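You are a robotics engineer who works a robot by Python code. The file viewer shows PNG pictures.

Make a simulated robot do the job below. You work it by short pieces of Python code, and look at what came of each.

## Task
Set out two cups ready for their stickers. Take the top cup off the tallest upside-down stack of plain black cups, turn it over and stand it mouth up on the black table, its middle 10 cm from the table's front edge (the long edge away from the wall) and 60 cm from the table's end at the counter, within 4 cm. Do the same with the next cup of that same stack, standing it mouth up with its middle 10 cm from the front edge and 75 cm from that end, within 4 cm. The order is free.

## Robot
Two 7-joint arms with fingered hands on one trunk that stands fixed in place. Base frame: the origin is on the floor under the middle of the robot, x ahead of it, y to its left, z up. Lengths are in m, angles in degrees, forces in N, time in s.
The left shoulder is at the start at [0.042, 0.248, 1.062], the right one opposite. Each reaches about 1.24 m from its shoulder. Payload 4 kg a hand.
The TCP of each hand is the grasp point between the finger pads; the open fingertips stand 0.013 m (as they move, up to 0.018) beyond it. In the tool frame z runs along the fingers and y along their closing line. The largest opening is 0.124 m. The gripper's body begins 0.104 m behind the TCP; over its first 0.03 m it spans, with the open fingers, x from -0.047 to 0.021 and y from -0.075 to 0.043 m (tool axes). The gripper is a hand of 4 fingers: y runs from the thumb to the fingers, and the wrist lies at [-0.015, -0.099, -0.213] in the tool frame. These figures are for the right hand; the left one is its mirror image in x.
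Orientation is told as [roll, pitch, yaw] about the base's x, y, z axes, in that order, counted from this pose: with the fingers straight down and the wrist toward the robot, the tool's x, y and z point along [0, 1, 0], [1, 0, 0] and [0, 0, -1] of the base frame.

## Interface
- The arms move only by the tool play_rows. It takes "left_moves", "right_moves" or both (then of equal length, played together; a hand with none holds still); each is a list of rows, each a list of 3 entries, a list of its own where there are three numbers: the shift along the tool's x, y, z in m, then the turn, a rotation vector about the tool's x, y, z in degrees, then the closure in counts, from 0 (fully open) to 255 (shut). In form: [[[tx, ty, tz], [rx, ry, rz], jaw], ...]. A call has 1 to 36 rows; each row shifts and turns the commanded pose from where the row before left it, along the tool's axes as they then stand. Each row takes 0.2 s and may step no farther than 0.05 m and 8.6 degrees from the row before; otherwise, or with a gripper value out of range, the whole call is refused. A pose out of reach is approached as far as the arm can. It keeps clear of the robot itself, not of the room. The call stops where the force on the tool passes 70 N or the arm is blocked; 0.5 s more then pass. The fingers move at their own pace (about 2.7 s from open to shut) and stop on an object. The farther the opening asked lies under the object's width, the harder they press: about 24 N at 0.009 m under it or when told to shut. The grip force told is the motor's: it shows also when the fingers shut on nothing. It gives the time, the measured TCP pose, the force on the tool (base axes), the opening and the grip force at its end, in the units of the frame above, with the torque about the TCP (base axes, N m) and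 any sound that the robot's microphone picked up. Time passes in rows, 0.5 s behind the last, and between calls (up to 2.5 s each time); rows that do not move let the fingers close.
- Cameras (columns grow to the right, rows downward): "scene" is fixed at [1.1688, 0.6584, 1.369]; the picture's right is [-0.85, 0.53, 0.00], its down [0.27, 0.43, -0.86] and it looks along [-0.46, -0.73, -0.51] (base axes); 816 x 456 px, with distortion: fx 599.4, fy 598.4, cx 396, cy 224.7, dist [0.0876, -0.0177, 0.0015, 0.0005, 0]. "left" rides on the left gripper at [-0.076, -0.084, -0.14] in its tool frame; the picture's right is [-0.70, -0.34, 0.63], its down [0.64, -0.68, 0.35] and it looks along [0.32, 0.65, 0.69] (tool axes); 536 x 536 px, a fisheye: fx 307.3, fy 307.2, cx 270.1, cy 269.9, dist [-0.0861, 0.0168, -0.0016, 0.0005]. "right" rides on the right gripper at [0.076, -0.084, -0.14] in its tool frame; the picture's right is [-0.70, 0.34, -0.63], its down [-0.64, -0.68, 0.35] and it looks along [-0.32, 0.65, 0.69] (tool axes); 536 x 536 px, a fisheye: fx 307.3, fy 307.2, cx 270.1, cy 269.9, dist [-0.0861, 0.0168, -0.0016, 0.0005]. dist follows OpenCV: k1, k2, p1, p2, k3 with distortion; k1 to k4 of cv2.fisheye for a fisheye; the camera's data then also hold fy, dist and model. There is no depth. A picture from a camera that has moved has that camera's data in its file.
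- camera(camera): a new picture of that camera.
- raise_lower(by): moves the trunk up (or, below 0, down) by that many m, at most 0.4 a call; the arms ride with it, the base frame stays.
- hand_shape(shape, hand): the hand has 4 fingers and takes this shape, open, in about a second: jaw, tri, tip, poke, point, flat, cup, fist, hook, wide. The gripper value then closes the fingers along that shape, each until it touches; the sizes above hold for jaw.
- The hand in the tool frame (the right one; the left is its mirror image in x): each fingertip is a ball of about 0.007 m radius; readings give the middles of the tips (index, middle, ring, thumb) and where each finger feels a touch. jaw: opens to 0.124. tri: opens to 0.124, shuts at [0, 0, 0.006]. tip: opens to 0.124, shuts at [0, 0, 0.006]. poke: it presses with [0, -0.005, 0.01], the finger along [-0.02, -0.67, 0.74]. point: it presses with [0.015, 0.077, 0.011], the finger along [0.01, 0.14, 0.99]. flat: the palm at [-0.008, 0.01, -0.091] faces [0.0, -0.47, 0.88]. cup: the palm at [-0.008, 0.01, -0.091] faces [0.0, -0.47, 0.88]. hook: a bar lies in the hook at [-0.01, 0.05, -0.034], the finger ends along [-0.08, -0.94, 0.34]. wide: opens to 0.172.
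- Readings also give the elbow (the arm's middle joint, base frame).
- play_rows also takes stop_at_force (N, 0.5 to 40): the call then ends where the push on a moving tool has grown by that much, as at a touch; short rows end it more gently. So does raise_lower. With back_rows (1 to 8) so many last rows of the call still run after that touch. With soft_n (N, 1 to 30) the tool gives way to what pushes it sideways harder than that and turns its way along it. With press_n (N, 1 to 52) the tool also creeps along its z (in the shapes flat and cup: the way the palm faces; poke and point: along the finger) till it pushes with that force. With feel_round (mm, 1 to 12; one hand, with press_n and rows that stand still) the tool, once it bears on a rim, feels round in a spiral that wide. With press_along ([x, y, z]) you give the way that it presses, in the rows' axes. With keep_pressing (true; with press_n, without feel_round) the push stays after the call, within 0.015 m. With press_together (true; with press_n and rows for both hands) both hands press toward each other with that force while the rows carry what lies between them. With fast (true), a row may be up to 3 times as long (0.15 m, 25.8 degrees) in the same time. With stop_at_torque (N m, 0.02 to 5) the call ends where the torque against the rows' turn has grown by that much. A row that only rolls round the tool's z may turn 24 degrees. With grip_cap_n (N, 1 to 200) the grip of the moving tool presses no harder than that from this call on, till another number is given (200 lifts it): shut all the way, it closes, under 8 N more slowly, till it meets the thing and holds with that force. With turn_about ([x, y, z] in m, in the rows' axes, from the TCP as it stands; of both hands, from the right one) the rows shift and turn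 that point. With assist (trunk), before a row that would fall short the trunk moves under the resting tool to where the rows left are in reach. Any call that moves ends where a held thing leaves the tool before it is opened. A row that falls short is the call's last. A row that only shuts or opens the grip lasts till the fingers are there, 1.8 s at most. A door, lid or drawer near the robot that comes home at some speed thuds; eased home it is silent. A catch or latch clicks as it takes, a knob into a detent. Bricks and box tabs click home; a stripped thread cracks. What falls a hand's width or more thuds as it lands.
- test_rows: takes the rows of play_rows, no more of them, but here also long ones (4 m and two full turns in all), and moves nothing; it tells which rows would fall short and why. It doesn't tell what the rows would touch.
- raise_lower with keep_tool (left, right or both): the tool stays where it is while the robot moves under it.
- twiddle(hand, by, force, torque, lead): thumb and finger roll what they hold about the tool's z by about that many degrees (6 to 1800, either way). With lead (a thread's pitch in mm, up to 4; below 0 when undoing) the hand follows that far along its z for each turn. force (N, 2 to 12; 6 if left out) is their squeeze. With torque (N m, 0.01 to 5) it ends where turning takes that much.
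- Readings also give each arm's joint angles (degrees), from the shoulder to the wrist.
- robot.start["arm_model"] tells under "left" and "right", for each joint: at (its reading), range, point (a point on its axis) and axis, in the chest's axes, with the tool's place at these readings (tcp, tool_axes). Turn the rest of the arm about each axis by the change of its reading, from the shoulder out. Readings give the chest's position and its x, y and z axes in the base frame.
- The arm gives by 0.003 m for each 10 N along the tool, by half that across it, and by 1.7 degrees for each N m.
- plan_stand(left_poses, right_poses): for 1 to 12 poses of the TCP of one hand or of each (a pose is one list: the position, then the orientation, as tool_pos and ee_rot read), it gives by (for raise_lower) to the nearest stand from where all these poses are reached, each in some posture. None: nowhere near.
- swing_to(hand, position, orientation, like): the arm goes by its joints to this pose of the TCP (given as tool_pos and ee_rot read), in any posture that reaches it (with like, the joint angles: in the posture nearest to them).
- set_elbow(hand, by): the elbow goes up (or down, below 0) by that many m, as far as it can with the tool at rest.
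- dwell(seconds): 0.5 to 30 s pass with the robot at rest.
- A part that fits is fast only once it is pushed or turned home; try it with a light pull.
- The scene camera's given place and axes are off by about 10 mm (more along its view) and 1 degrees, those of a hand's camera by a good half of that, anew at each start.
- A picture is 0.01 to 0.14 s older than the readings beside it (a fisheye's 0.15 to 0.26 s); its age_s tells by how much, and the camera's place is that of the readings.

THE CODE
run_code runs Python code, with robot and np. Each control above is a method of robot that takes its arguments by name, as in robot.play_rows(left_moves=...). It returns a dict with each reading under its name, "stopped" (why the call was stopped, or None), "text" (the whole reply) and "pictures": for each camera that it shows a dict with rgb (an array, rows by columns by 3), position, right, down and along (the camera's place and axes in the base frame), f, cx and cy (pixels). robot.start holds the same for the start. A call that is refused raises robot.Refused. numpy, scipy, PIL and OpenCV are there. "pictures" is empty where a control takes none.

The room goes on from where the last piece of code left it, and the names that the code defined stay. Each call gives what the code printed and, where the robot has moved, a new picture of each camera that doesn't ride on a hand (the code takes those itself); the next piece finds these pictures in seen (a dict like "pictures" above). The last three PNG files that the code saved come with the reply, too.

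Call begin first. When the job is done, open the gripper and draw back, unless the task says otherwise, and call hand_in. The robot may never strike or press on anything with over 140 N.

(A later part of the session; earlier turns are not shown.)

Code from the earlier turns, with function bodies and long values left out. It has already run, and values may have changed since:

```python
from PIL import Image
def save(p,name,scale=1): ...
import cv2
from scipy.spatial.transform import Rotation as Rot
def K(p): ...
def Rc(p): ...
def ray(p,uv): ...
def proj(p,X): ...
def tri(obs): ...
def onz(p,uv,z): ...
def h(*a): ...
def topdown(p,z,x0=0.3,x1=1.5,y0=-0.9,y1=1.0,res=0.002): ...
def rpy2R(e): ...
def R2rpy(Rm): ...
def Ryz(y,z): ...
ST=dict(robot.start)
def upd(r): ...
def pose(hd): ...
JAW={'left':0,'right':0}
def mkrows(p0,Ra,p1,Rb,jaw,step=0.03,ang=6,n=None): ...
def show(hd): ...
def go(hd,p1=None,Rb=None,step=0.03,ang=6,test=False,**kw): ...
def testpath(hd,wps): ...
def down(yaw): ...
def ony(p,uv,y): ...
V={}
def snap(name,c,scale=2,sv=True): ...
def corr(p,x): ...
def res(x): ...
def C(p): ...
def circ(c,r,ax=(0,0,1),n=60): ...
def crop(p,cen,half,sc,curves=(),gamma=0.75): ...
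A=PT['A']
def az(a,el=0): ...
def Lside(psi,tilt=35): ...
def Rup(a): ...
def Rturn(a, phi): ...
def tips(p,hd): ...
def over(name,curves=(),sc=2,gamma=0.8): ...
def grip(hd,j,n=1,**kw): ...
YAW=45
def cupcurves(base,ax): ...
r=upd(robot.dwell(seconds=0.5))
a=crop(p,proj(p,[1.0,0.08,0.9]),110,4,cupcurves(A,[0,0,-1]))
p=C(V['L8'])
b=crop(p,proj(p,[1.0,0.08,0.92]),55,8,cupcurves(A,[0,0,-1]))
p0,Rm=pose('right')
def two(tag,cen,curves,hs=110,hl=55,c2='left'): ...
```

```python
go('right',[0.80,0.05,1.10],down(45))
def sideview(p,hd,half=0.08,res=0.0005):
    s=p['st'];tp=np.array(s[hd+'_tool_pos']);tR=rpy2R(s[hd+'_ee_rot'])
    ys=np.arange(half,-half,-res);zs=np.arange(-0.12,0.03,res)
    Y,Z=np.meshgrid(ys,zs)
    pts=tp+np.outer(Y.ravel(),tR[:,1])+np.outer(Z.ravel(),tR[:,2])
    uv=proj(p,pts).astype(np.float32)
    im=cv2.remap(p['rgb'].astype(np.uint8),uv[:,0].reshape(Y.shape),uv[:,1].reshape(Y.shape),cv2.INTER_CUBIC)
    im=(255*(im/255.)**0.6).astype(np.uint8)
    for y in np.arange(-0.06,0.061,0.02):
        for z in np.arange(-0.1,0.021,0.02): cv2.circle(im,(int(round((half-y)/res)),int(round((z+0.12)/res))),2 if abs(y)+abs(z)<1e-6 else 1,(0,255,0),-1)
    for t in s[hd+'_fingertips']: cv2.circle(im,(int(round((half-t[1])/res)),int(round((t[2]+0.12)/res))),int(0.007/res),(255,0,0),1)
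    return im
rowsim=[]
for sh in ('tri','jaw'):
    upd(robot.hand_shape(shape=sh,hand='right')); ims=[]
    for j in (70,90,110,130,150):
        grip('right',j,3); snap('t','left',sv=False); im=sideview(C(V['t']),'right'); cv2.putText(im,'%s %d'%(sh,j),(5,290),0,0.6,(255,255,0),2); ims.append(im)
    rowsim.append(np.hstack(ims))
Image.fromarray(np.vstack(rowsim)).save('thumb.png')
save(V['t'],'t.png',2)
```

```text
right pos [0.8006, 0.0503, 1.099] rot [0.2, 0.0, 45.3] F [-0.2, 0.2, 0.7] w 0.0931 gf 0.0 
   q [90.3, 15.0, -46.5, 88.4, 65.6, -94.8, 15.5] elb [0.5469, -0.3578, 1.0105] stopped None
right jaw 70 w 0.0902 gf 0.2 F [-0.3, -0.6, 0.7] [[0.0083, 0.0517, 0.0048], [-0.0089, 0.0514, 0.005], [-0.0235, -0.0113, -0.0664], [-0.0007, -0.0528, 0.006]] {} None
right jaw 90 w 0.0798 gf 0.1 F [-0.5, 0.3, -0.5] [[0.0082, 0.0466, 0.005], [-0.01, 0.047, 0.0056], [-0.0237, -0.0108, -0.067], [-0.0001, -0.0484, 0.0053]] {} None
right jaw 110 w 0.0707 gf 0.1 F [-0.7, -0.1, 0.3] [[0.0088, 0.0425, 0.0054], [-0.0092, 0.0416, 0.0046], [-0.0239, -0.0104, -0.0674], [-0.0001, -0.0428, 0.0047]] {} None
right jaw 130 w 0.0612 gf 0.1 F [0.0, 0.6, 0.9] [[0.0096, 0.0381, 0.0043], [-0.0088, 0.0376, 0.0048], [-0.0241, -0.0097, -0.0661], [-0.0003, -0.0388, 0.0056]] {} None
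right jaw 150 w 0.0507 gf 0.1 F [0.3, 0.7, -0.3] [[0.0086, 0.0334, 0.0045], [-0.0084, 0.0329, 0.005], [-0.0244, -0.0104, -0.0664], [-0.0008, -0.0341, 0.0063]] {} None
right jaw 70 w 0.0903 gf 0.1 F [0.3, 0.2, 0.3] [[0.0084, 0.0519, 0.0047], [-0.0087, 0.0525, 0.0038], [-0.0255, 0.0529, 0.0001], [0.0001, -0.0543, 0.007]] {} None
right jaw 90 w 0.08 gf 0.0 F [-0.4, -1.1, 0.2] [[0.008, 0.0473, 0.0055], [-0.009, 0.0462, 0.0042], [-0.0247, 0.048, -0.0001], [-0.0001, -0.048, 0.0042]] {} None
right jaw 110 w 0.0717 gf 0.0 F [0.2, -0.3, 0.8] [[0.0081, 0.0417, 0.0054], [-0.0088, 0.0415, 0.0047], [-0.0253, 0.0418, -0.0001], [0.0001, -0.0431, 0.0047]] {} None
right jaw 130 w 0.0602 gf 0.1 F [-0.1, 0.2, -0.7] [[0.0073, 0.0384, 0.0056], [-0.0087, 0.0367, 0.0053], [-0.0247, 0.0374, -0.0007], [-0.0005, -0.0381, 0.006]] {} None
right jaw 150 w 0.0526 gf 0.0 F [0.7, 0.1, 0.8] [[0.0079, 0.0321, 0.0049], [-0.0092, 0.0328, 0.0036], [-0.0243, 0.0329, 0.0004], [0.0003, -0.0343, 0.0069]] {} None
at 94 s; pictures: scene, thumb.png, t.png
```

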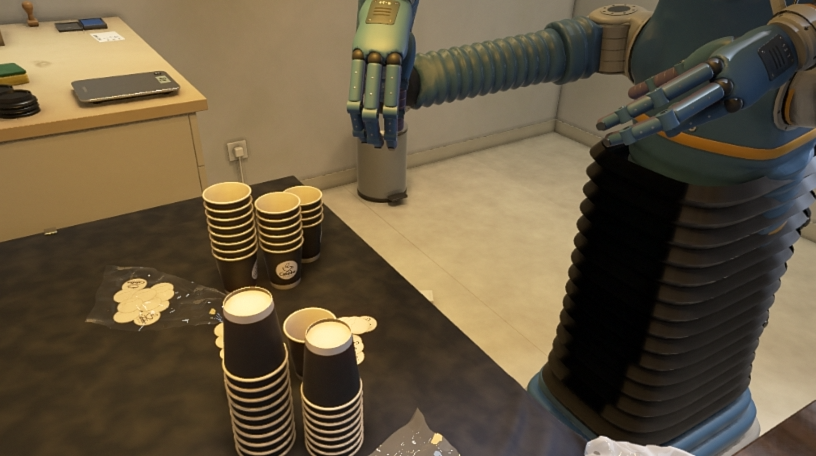

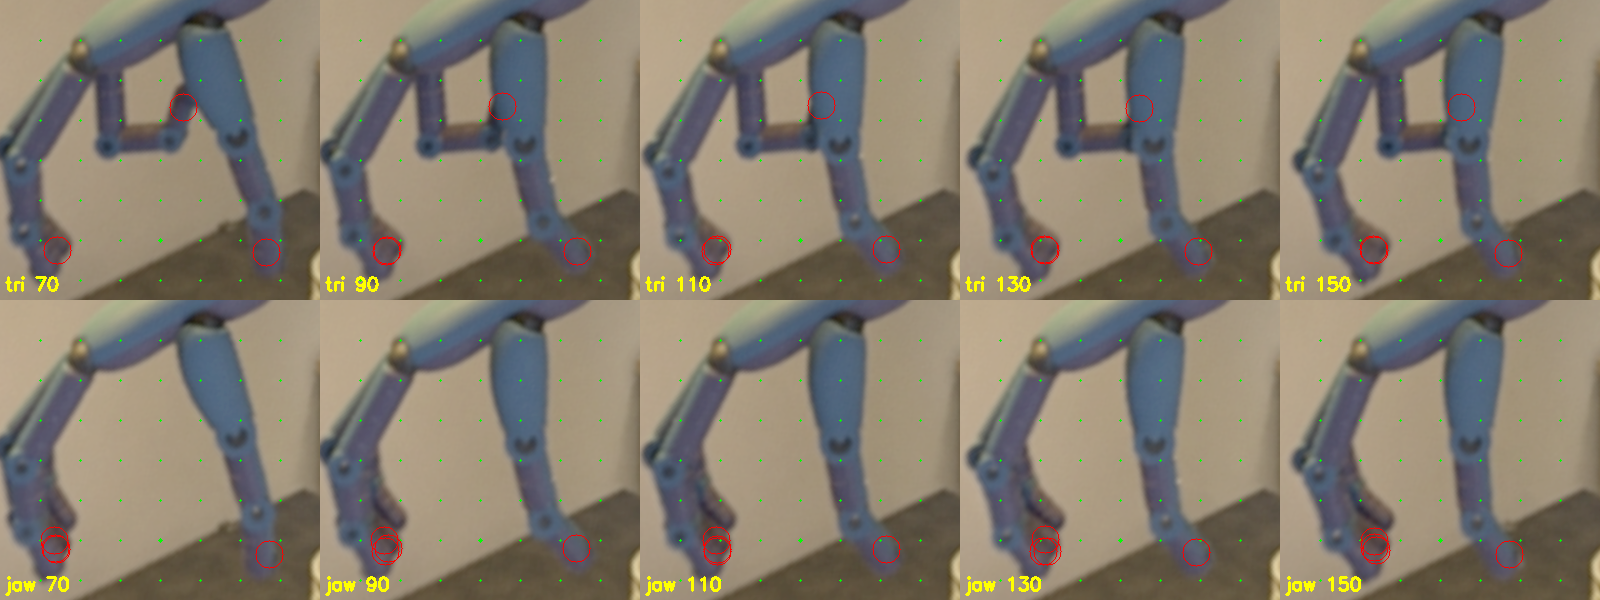

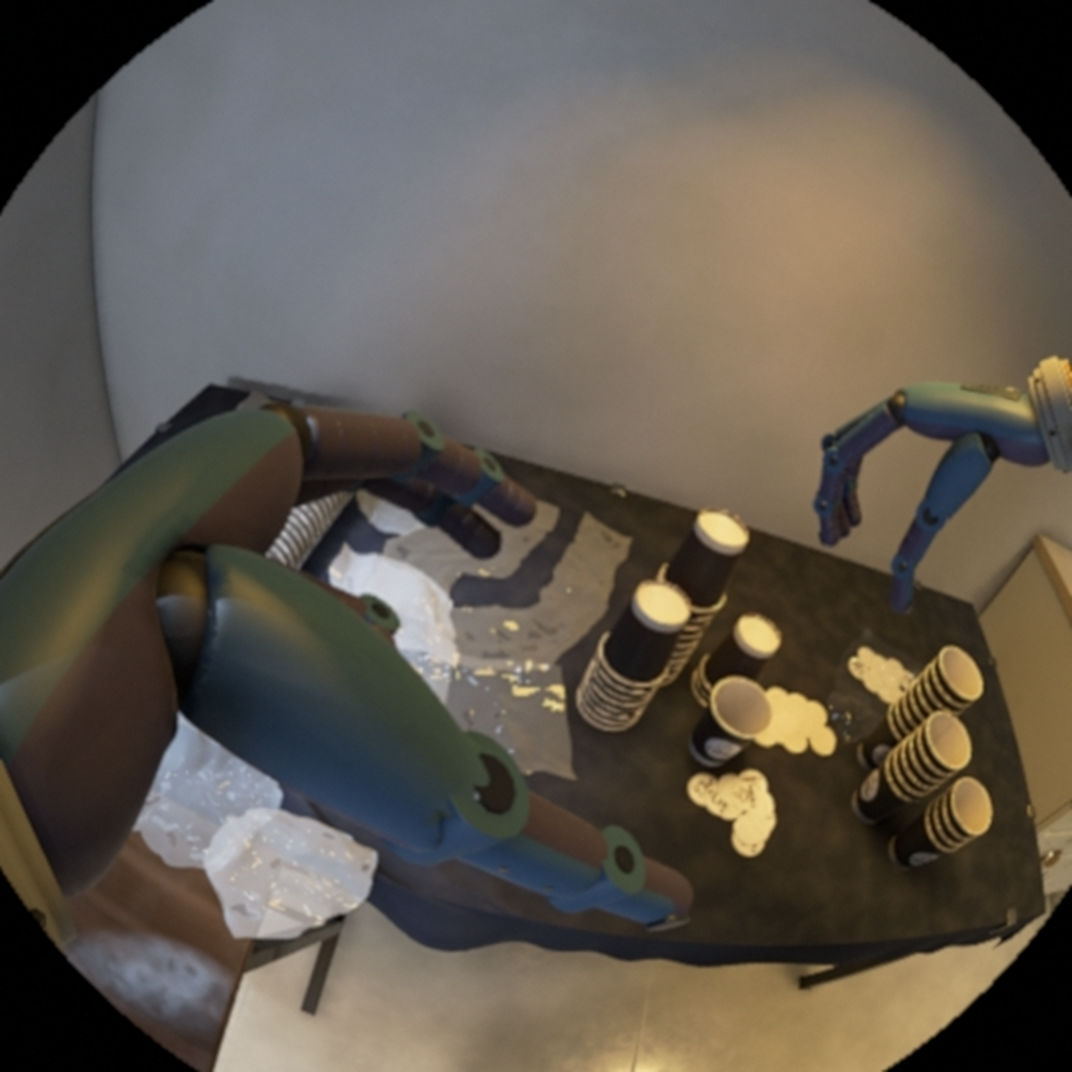

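```python
p=C(V['S0']);print(proj(p,A+0.01*az(45))-proj(p,A))
upd(robot.hand_shape(shape='tri',hand='right')); grip('right',40,2)
GT=14.7; GR=Rot.from_euler('x',GT,degrees=True).as_matrix(); print(GR)
GO={'right':np.array([0,0.008,-0.0045]),'left':np.array([0,0.006,-0.0045])}
def g2t(hd,pg,Rg):
    Rt=Rg@GR.T; return np.array(pg,float)-Rt@GO[hd],Rt
def gpose(hd):
    p,Rt=pose(hd); return p+Rt@GO[hd],Rt@GR
def gog(hd,pg,Rg,**kw):
    r=go(hd,*g2t(hd,pg,Rg),**kw)
    if not kw.get('test'): print('   grip centre',gpose(hd)[0])
    return r
AX=np.array([1.0170,0.0760])
gog('right',[*AX,1.03],down(YAW))
gog('right',[*AX,0.96],down(YAW),step=0.015)
gog('right',[*AX,0.915],down(YAW),step=0.008,stop_at_force=4)
robot.dwell(seconds=0.5)
two('10',[1.0,0.08,0.93],cupcurves(A,[0,0,-1]))
snap('R10','right',sv=False);over('R10',cupcurves(A,[0,0,-1]))
```

```text
[-3.8042  5.0658]
right jaw 40 w 0.0988 gf 0.2 F [-0.4, -0.4, 0.4] [[0.0092, 0.0607, 0.0047], [-0.0094, 0.0621, 0.003], [-0.0241, -0.0107, -0.0655], [0.0, -0.0604, 0.0038]] {} None
[[ 1.      0.      0.    ]
 [ 0.      0.9673 -0.2538]
 [ 0.      0.2538  0.9673]]
right pos [1.012, 0.0669, 1.0227] rot [0.3, -14.5, 44.9] F [0.7, -0.8, 0.1] w 0.1047 gf 0.1 
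   q [88.1, 7.7, -44.7, 59.7, 60.8, -68.2, -6.5] elb [0.5561, -0.2916, 0.993] stopped None
   grip centre [1.0167 0.0716 1.0291]
right pos [1.0115, 0.075, 0.9559] rot [-0.3, -15.1, 45.0] F [-0.1, -0.1, 0.3] w 0.1047 gf 0.0 
   q [83.6, 8.5, -46.5, 62.3, 58.9, -64.1, -6.0] elb [0.5499, -0.2978, 0.9517] stopped None
   grip centre [1.0161 0.0796 0.9623]
right pos [1.0127, 0.0699, 0.9084] rot [-0.2, -14.7, 45.0] F [0.7, 0.5, -1.0] w 0.1047 gf 0.1 
   q [80.5, 9.0, -46.7, 62.6, 58.2, -62.2, -7.0] elb [0.5423, -0.3045, 0.9212] stopped None
   grip centre [1.0174 0.0746 0.9148]
at 102 s; pictures: scene, z10.png, R10.png
```

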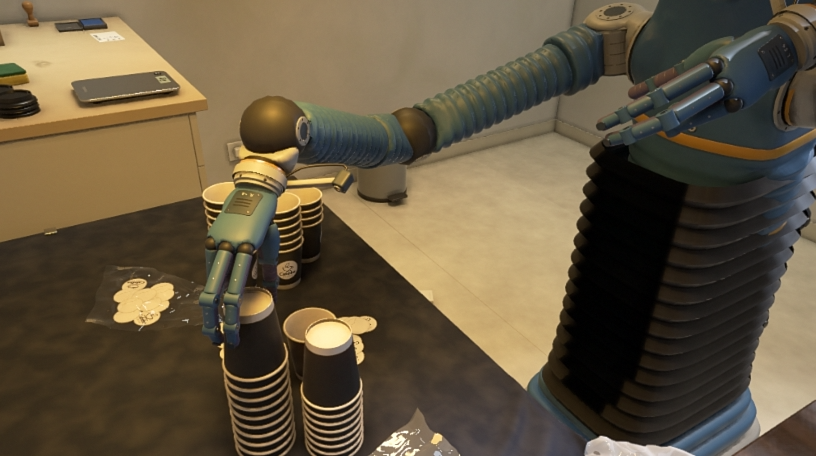

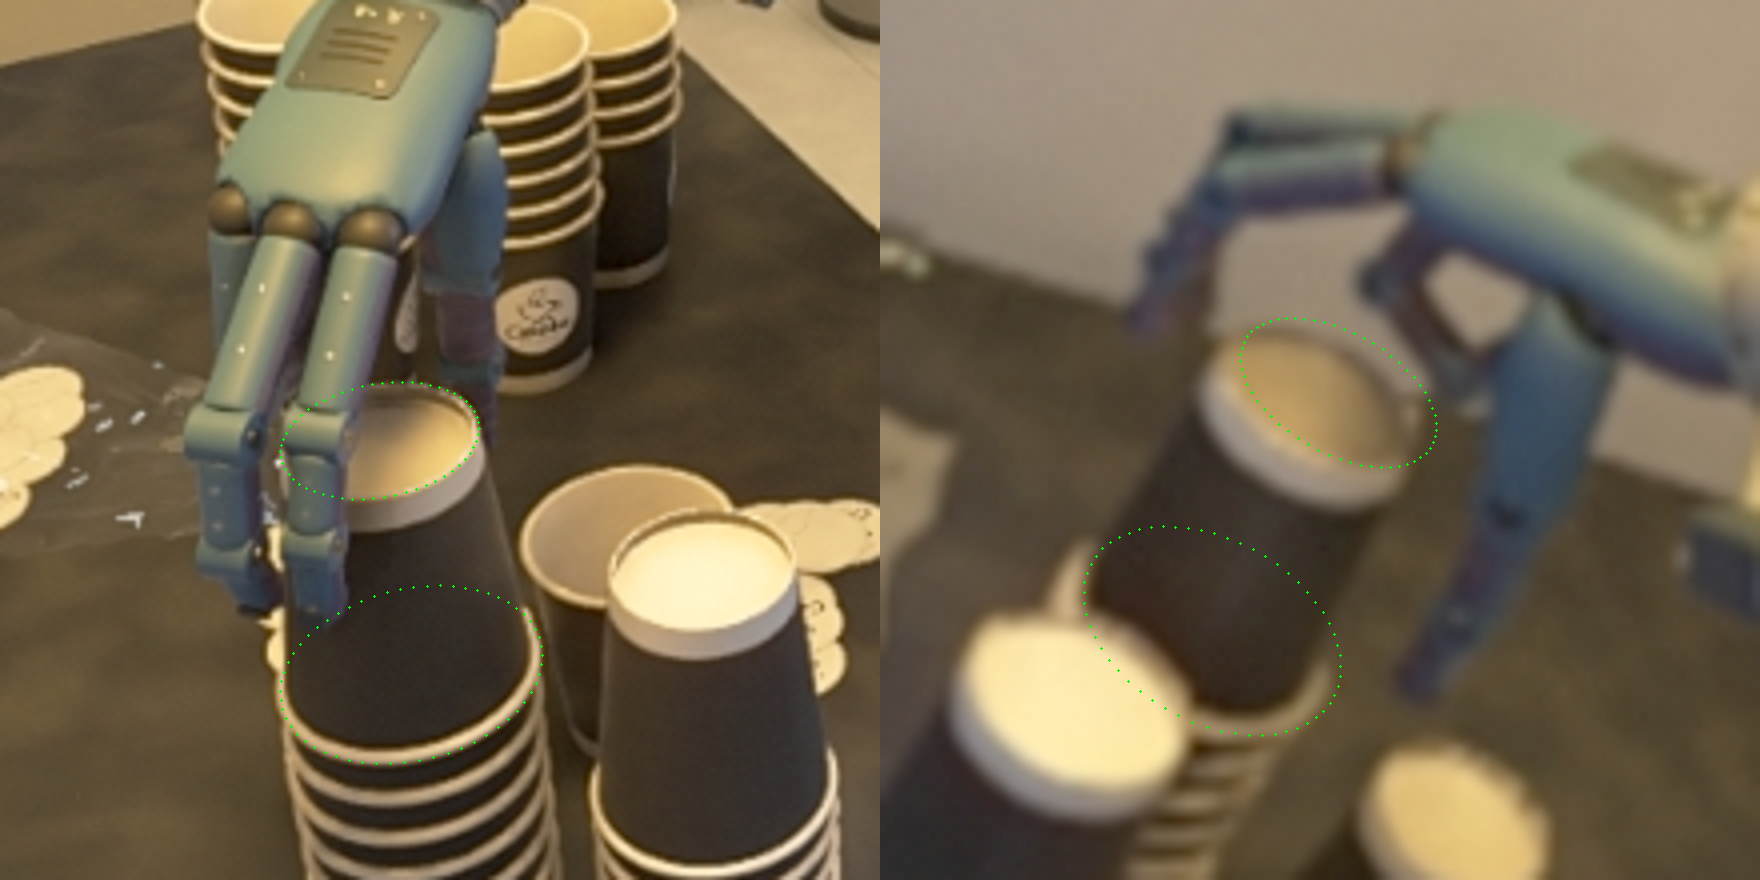

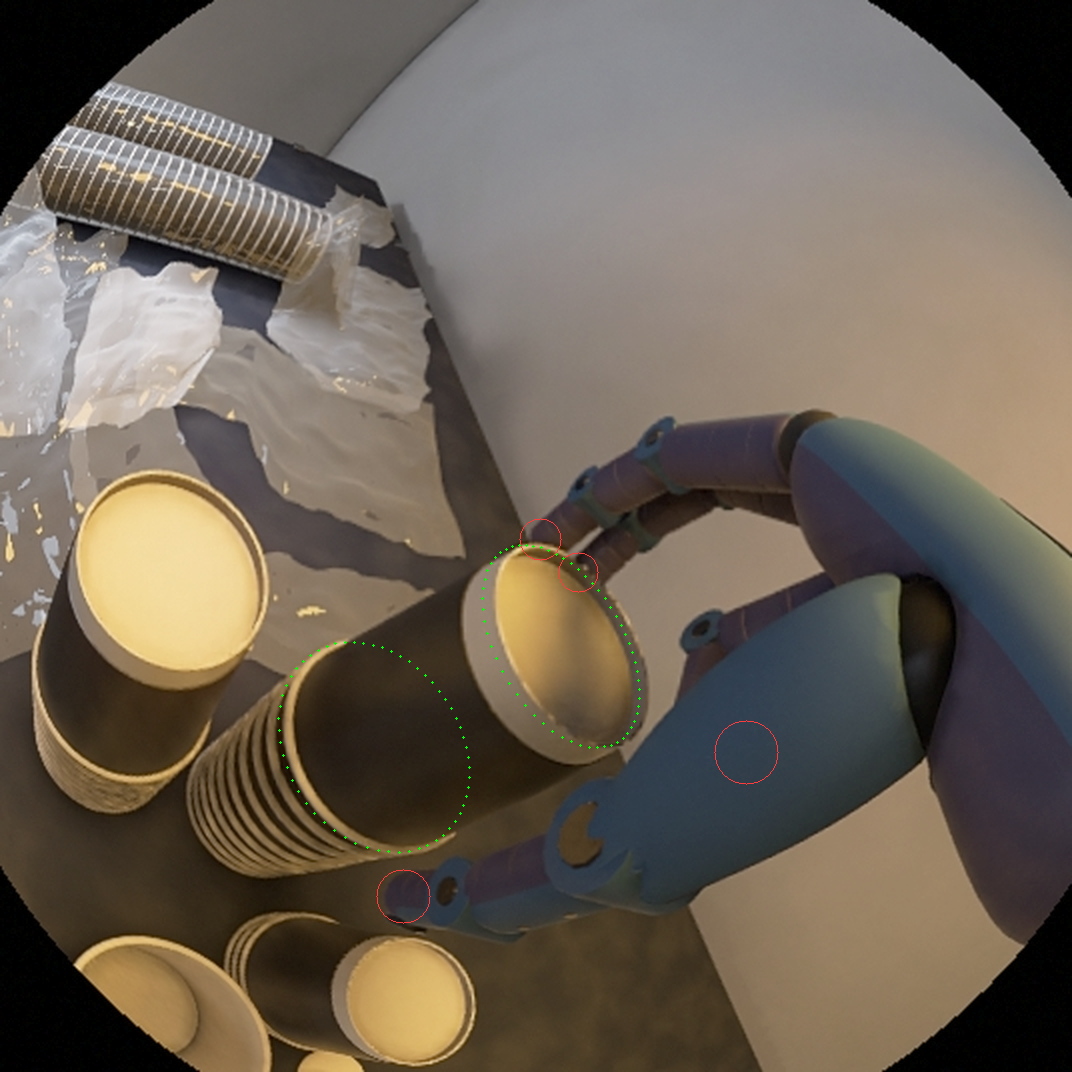

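```python
grip('right',70,2,grip_cap_n=3)
for j in (80,88,96,104): grip('right',j,2)
two('11',[1.0,0.08,0.93],cupcurves(A,[0,0,-1]))
snap('R11','right',sv=False);over('R11',cupcurves(A,[0,0,-1]))
print(ST['text'])
```

```text
right jaw 70 w 0.09 gf 0.1 F [0.3, 0.8, 0.6] [[0.0087, 0.0513, 0.0054], [-0.0087, 0.0527, 0.0042], [-0.023, -0.0113, -0.0665], [0.0, -0.0523, 0.0081]] {} None
right jaw 80 w 0.0843 gf 0.1 F [0.1, -0.4, 0.1] [[0.0085, 0.0492, 0.0054], [-0.0091, 0.0494, 0.0033], [-0.024, -0.0104, -0.0674], [-0.0003, -0.0509, 0.0041]] {} None
right jaw 88 w 0.0809 gf 0.2 F [0.0, -0.7, 0.2] [[0.0091, 0.0485, 0.0051], [-0.0092, 0.0478, 0.0038], [-0.0241, -0.0098, -0.0662], [0.0002, -0.0492, 0.0038]] {} None
right jaw 96 w 0.0782 gf 0.2 F [0.0, 1.4, 0.3] [[0.0087, 0.0451, 0.0045], [-0.0087, 0.0456, 0.0037], [-0.0241, -0.0096, -0.0671], [-0.0006, -0.047, 0.005]] {} None
right jaw 104 w 0.0729 gf 0.1 F [-1.1, 0.8, 1.0] [[0.0088, 0.0438, 0.0045], [-0.0089, 0.0431, 0.0048], [-0.0241, -0.0096, -0.0671], [0.0003, -0.0439, 0.0051]] {'right_touch': [[0.0095, 0.0372, 0.0038], None, None, [0.0031, -0.0201, -0.0142]]} None
taken
at 107 s; pictures: scene, z11.png, R11.png
```

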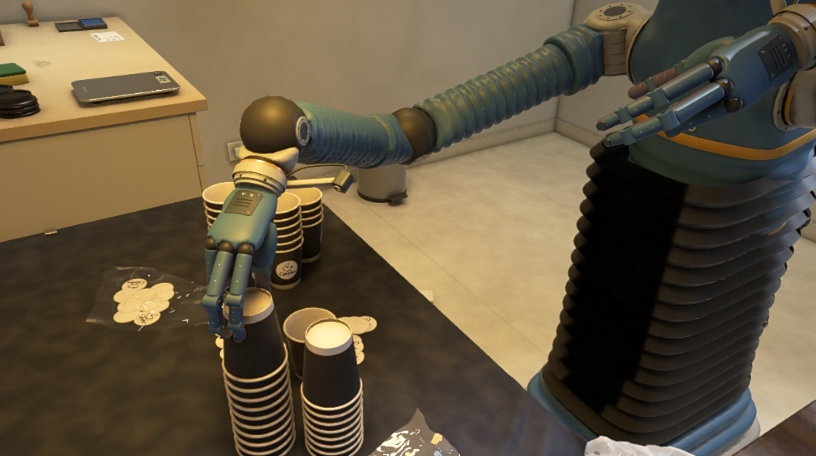

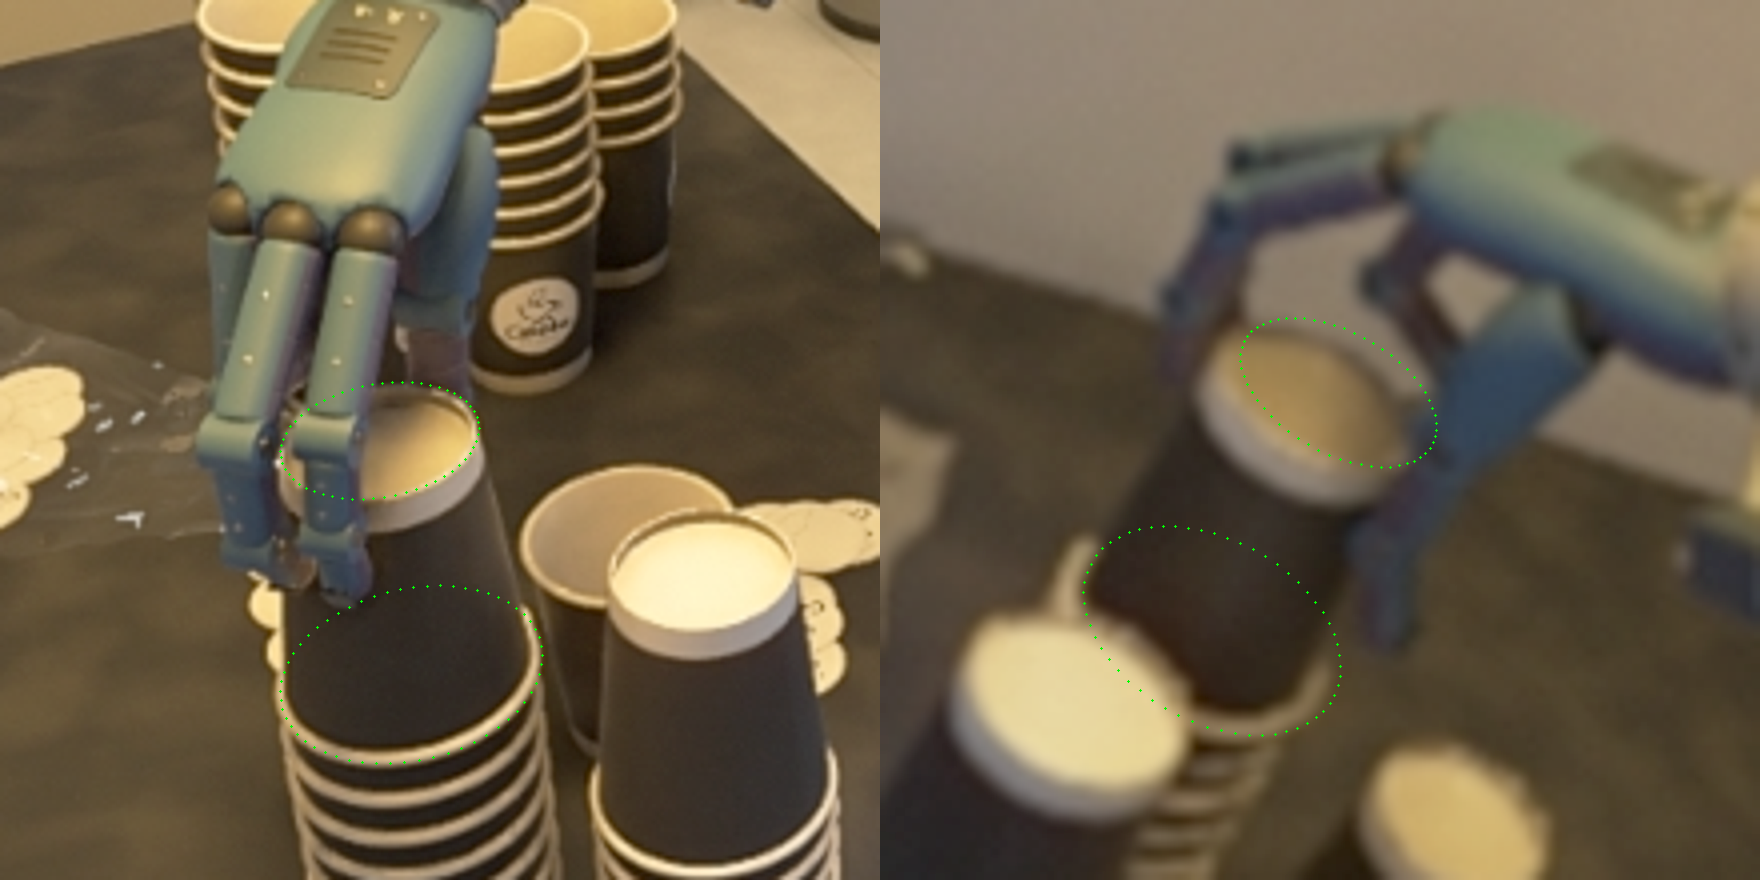

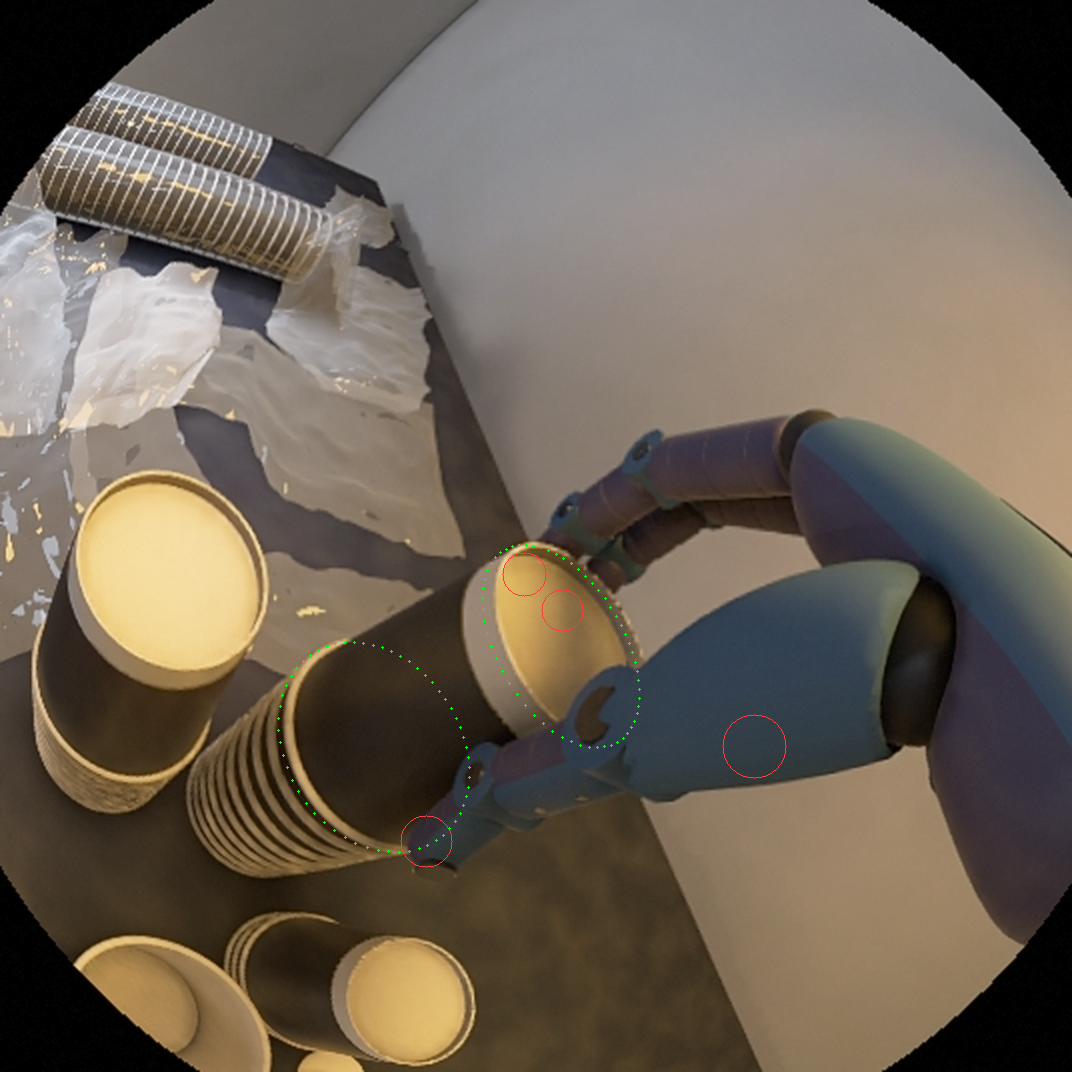

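```python
for j in (112,125): grip('right',j,3,grip_cap_n=3)
def touch(hd): print('   touch',ST.get(hd+'_touch'),'gf',ST[hd+'_gripper_force'])
def rel(hd,d,n,**kw):
    p0,Rm=pose(hd); rows=[[(Rm.T@np.array(d,float)/n).tolist(),[0,0,0],JAW[hd]]]*n
    ST.pop(hd+'_touch',None)
    r=upd(robot.play_rows(**{hd+'_moves':rows},**kw)); show(hd); touch(hd); 
    if any('sound' in k for k in r): print({k:v for k,v in r.items() if 'sound' in k})
    return r
r=upd(robot.dwell(seconds=1.5));print(r['right_mean force'])
rel('right',[0,0,0.025],10)
r=upd(robot.dwell(seconds=1.5));print(r['right_mean force'])
two('12',[1.0,0.08,0.89],cupcurves(A,[0,0,-1]))
snap('R12','right',sv=False);over('R12',cupcurves(A,[0,0,-1]))
```

```text
right jaw 112 w 0.0719 gf 2.9 F [0.1, 0.0, 0.0] [[0.0093, 0.0427, 0.0049], [-0.0079, 0.0423, 0.0057], [-0.0241, -0.0097, -0.0722], [0.0004, -0.0433, 0.0052]] {'right_touch': [[0.0083, 0.0366, 0.0045], None, None, [0.0026, -0.0204, -0.0141]]} None
right jaw 125 w 0.0693 gf 3.5 F [-0.2, 0.0, 0.9] [[0.008, 0.0423, 0.0056], [-0.0084, 0.0412, 0.0045], [-0.0241, -0.0093, -0.0719], [-0.0001, -0.0416, 0.0061]] {'right_touch': [[0.0093, 0.0376, 0.0032], [-0.0053, 0.0362, 0.0043], None, [0.0029, -0.0194, -0.0136]]} None
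[0.0, 0.18, 0.34]
right pos [1.013, 0.0729, 0.932] rot [-0.2, -14.7, 45.0] F [0.3, -0.3, -0.5] w 0.0666 gf 3.1 
   q [82.0, 8.7, -46.2, 62.4, 58.4, -63.6, -6.6] elb [0.5479, -0.301, 0.9336] stopped None
   touch [[0.0087, 0.0367, 0.0035], [-0.007, 0.0341, 0.0033], None, [0.0027, -0.0178, -0.0142]] gf 3.1
[0.0, 0.09, -0.14]
at 115 s; pictures: scene, z12.png, R12.png
```

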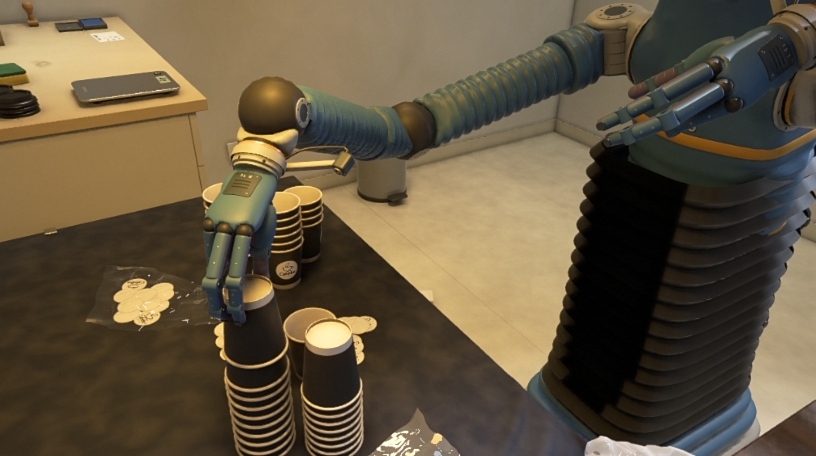

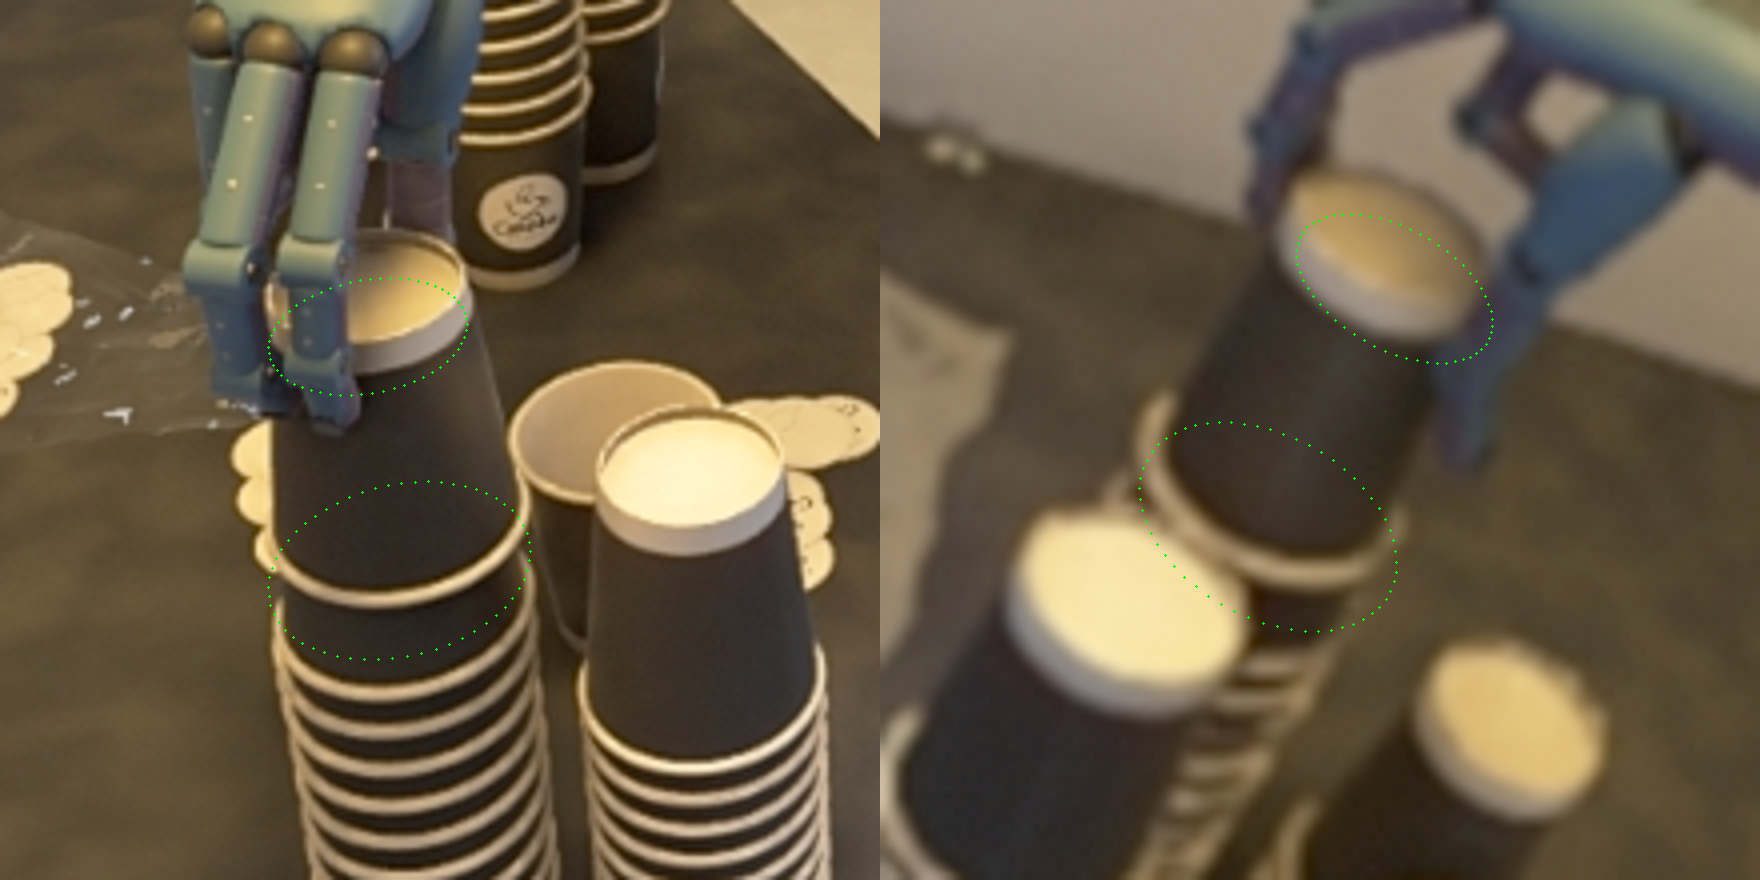

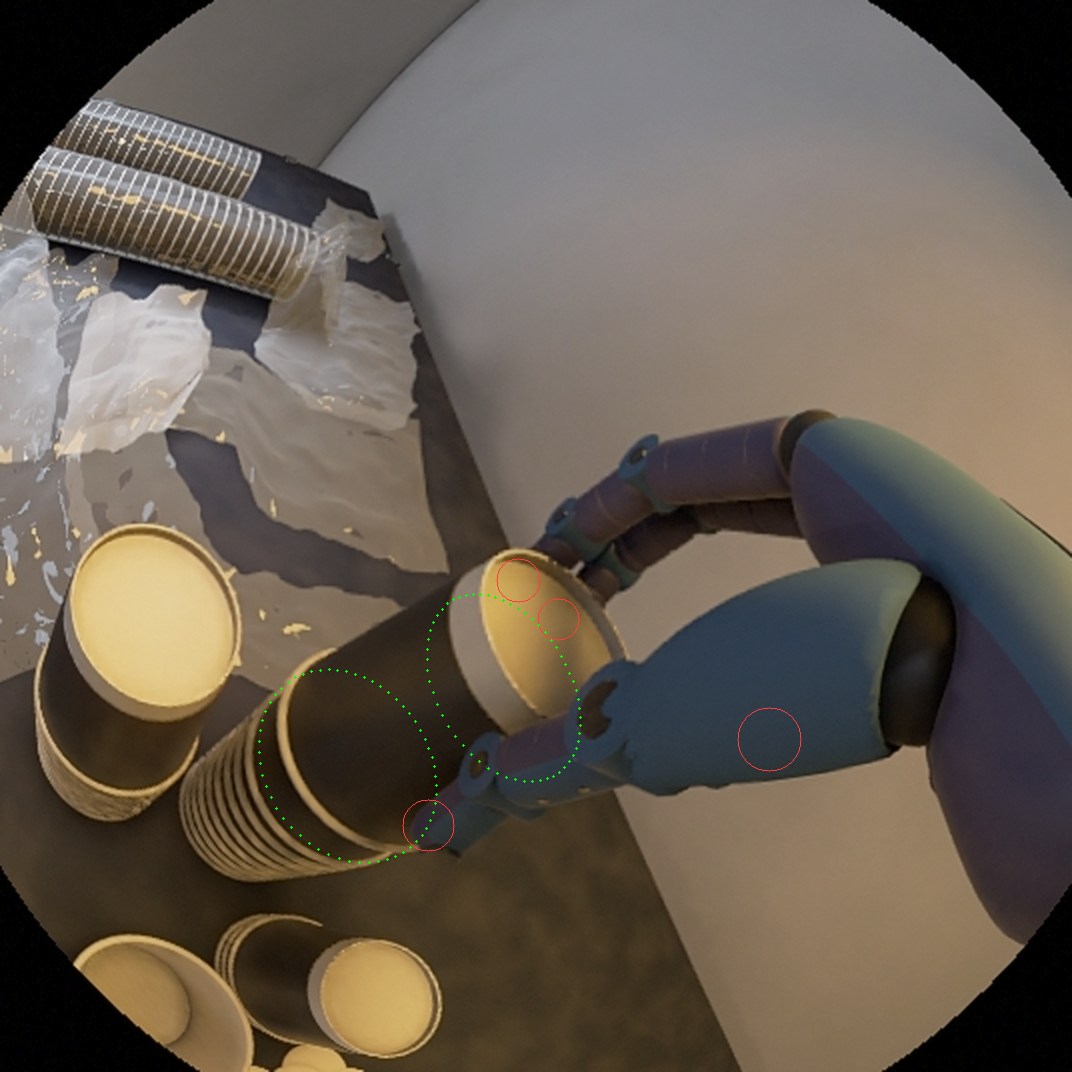

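```python
r=upd(robot.dwell(seconds=6));print(r['right_mean force'],r['right_gripper_width']);touch('right')
snap('R13','right',sv=False)
ims=[crop(C(V[n]),(255,345),70,4) for n in('R11','R12','R13')]
Image.fromarray(np.hstack(ims)).save('cmp.png')
```

```text
[-0.07, 0.01, -0.15] 0.0666
   touch [[0.0078, 0.0345, 0.0036], [-0.0073, 0.0342, 0.0031], None, [0.0033, -0.0179, -0.0136]] gf 2.8
at 121 s; pictures: scene, cmp.png
```

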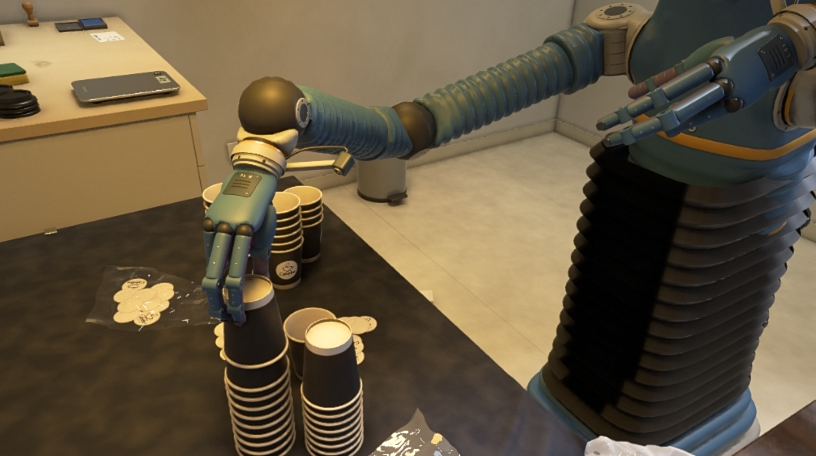

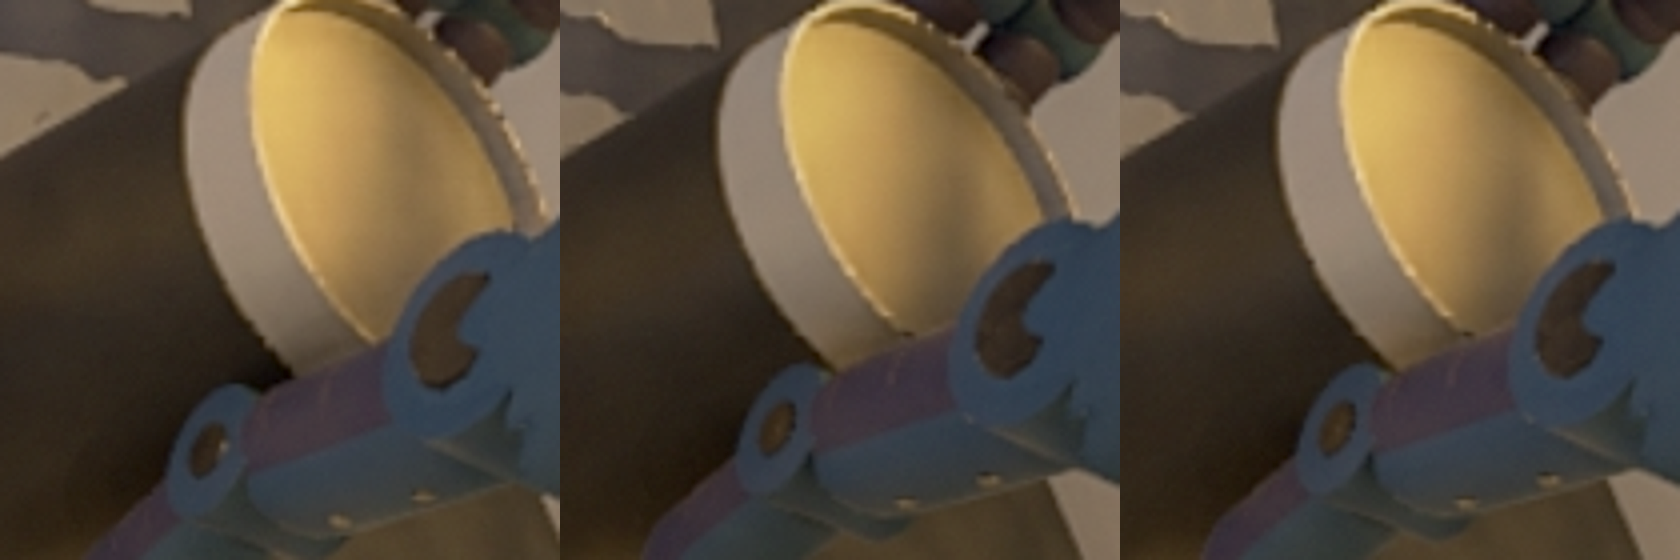

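```python
rel('right',[0,0,0.05],12)
rel('right',[0,0,0.06],10)
robot.dwell(seconds=0.5)
pg,Rg=gpose('right')
cb=pg-0.017*Rg[:,2]
two('14',[1.0,0.08,0.96],cupcurves(cb,Rg[:,2])+cupcurves(A-[0,0,0.016],[0,0,-1]),hs=146,hl=73)
snap('R14','right',sv=False);over('R14',cupcurves(cb,Rg[:,2])+cupcurves(A-[0,0,0.016],[0,0,-1]))
```

```text
right pos [1.012, 0.07, 0.9823] rot [0.0, -14.5, 45.0] F [-0.3, 0.4, 0.2] w 0.0666 gf 3.4 
   q [85.6, 8.4, -46.1, 61.2, 59.9, -65.8, -6.1] elb [0.556, -0.2962, 0.9677] stopped None
   touch [[0.0084, 0.0345, 0.0034], [-0.0062, 0.0338, 0.0042], None, [0.0027, -0.0173, -0.0141]] gf 3.4
right pos [1.0137, 0.0731, 1.0436] rot [-0.1, -14.6, 44.9] F [0.1, 0.1, 0.0] w 0.0666 gf 3.0 
   q [89.8, 7.0, -44.8, 58.5, 60.8, -68.8, -6.4] elb [0.5603, -0.2907, 1.0086] stopped None
   touch [[0.0087, 0.035, 0.0039], [-0.0065, 0.0339, 0.0044], None, [0.0028, -0.0186, -0.0144]] gf 3.0
at 127 s; pictures: scene, z14.png, R14.png
```

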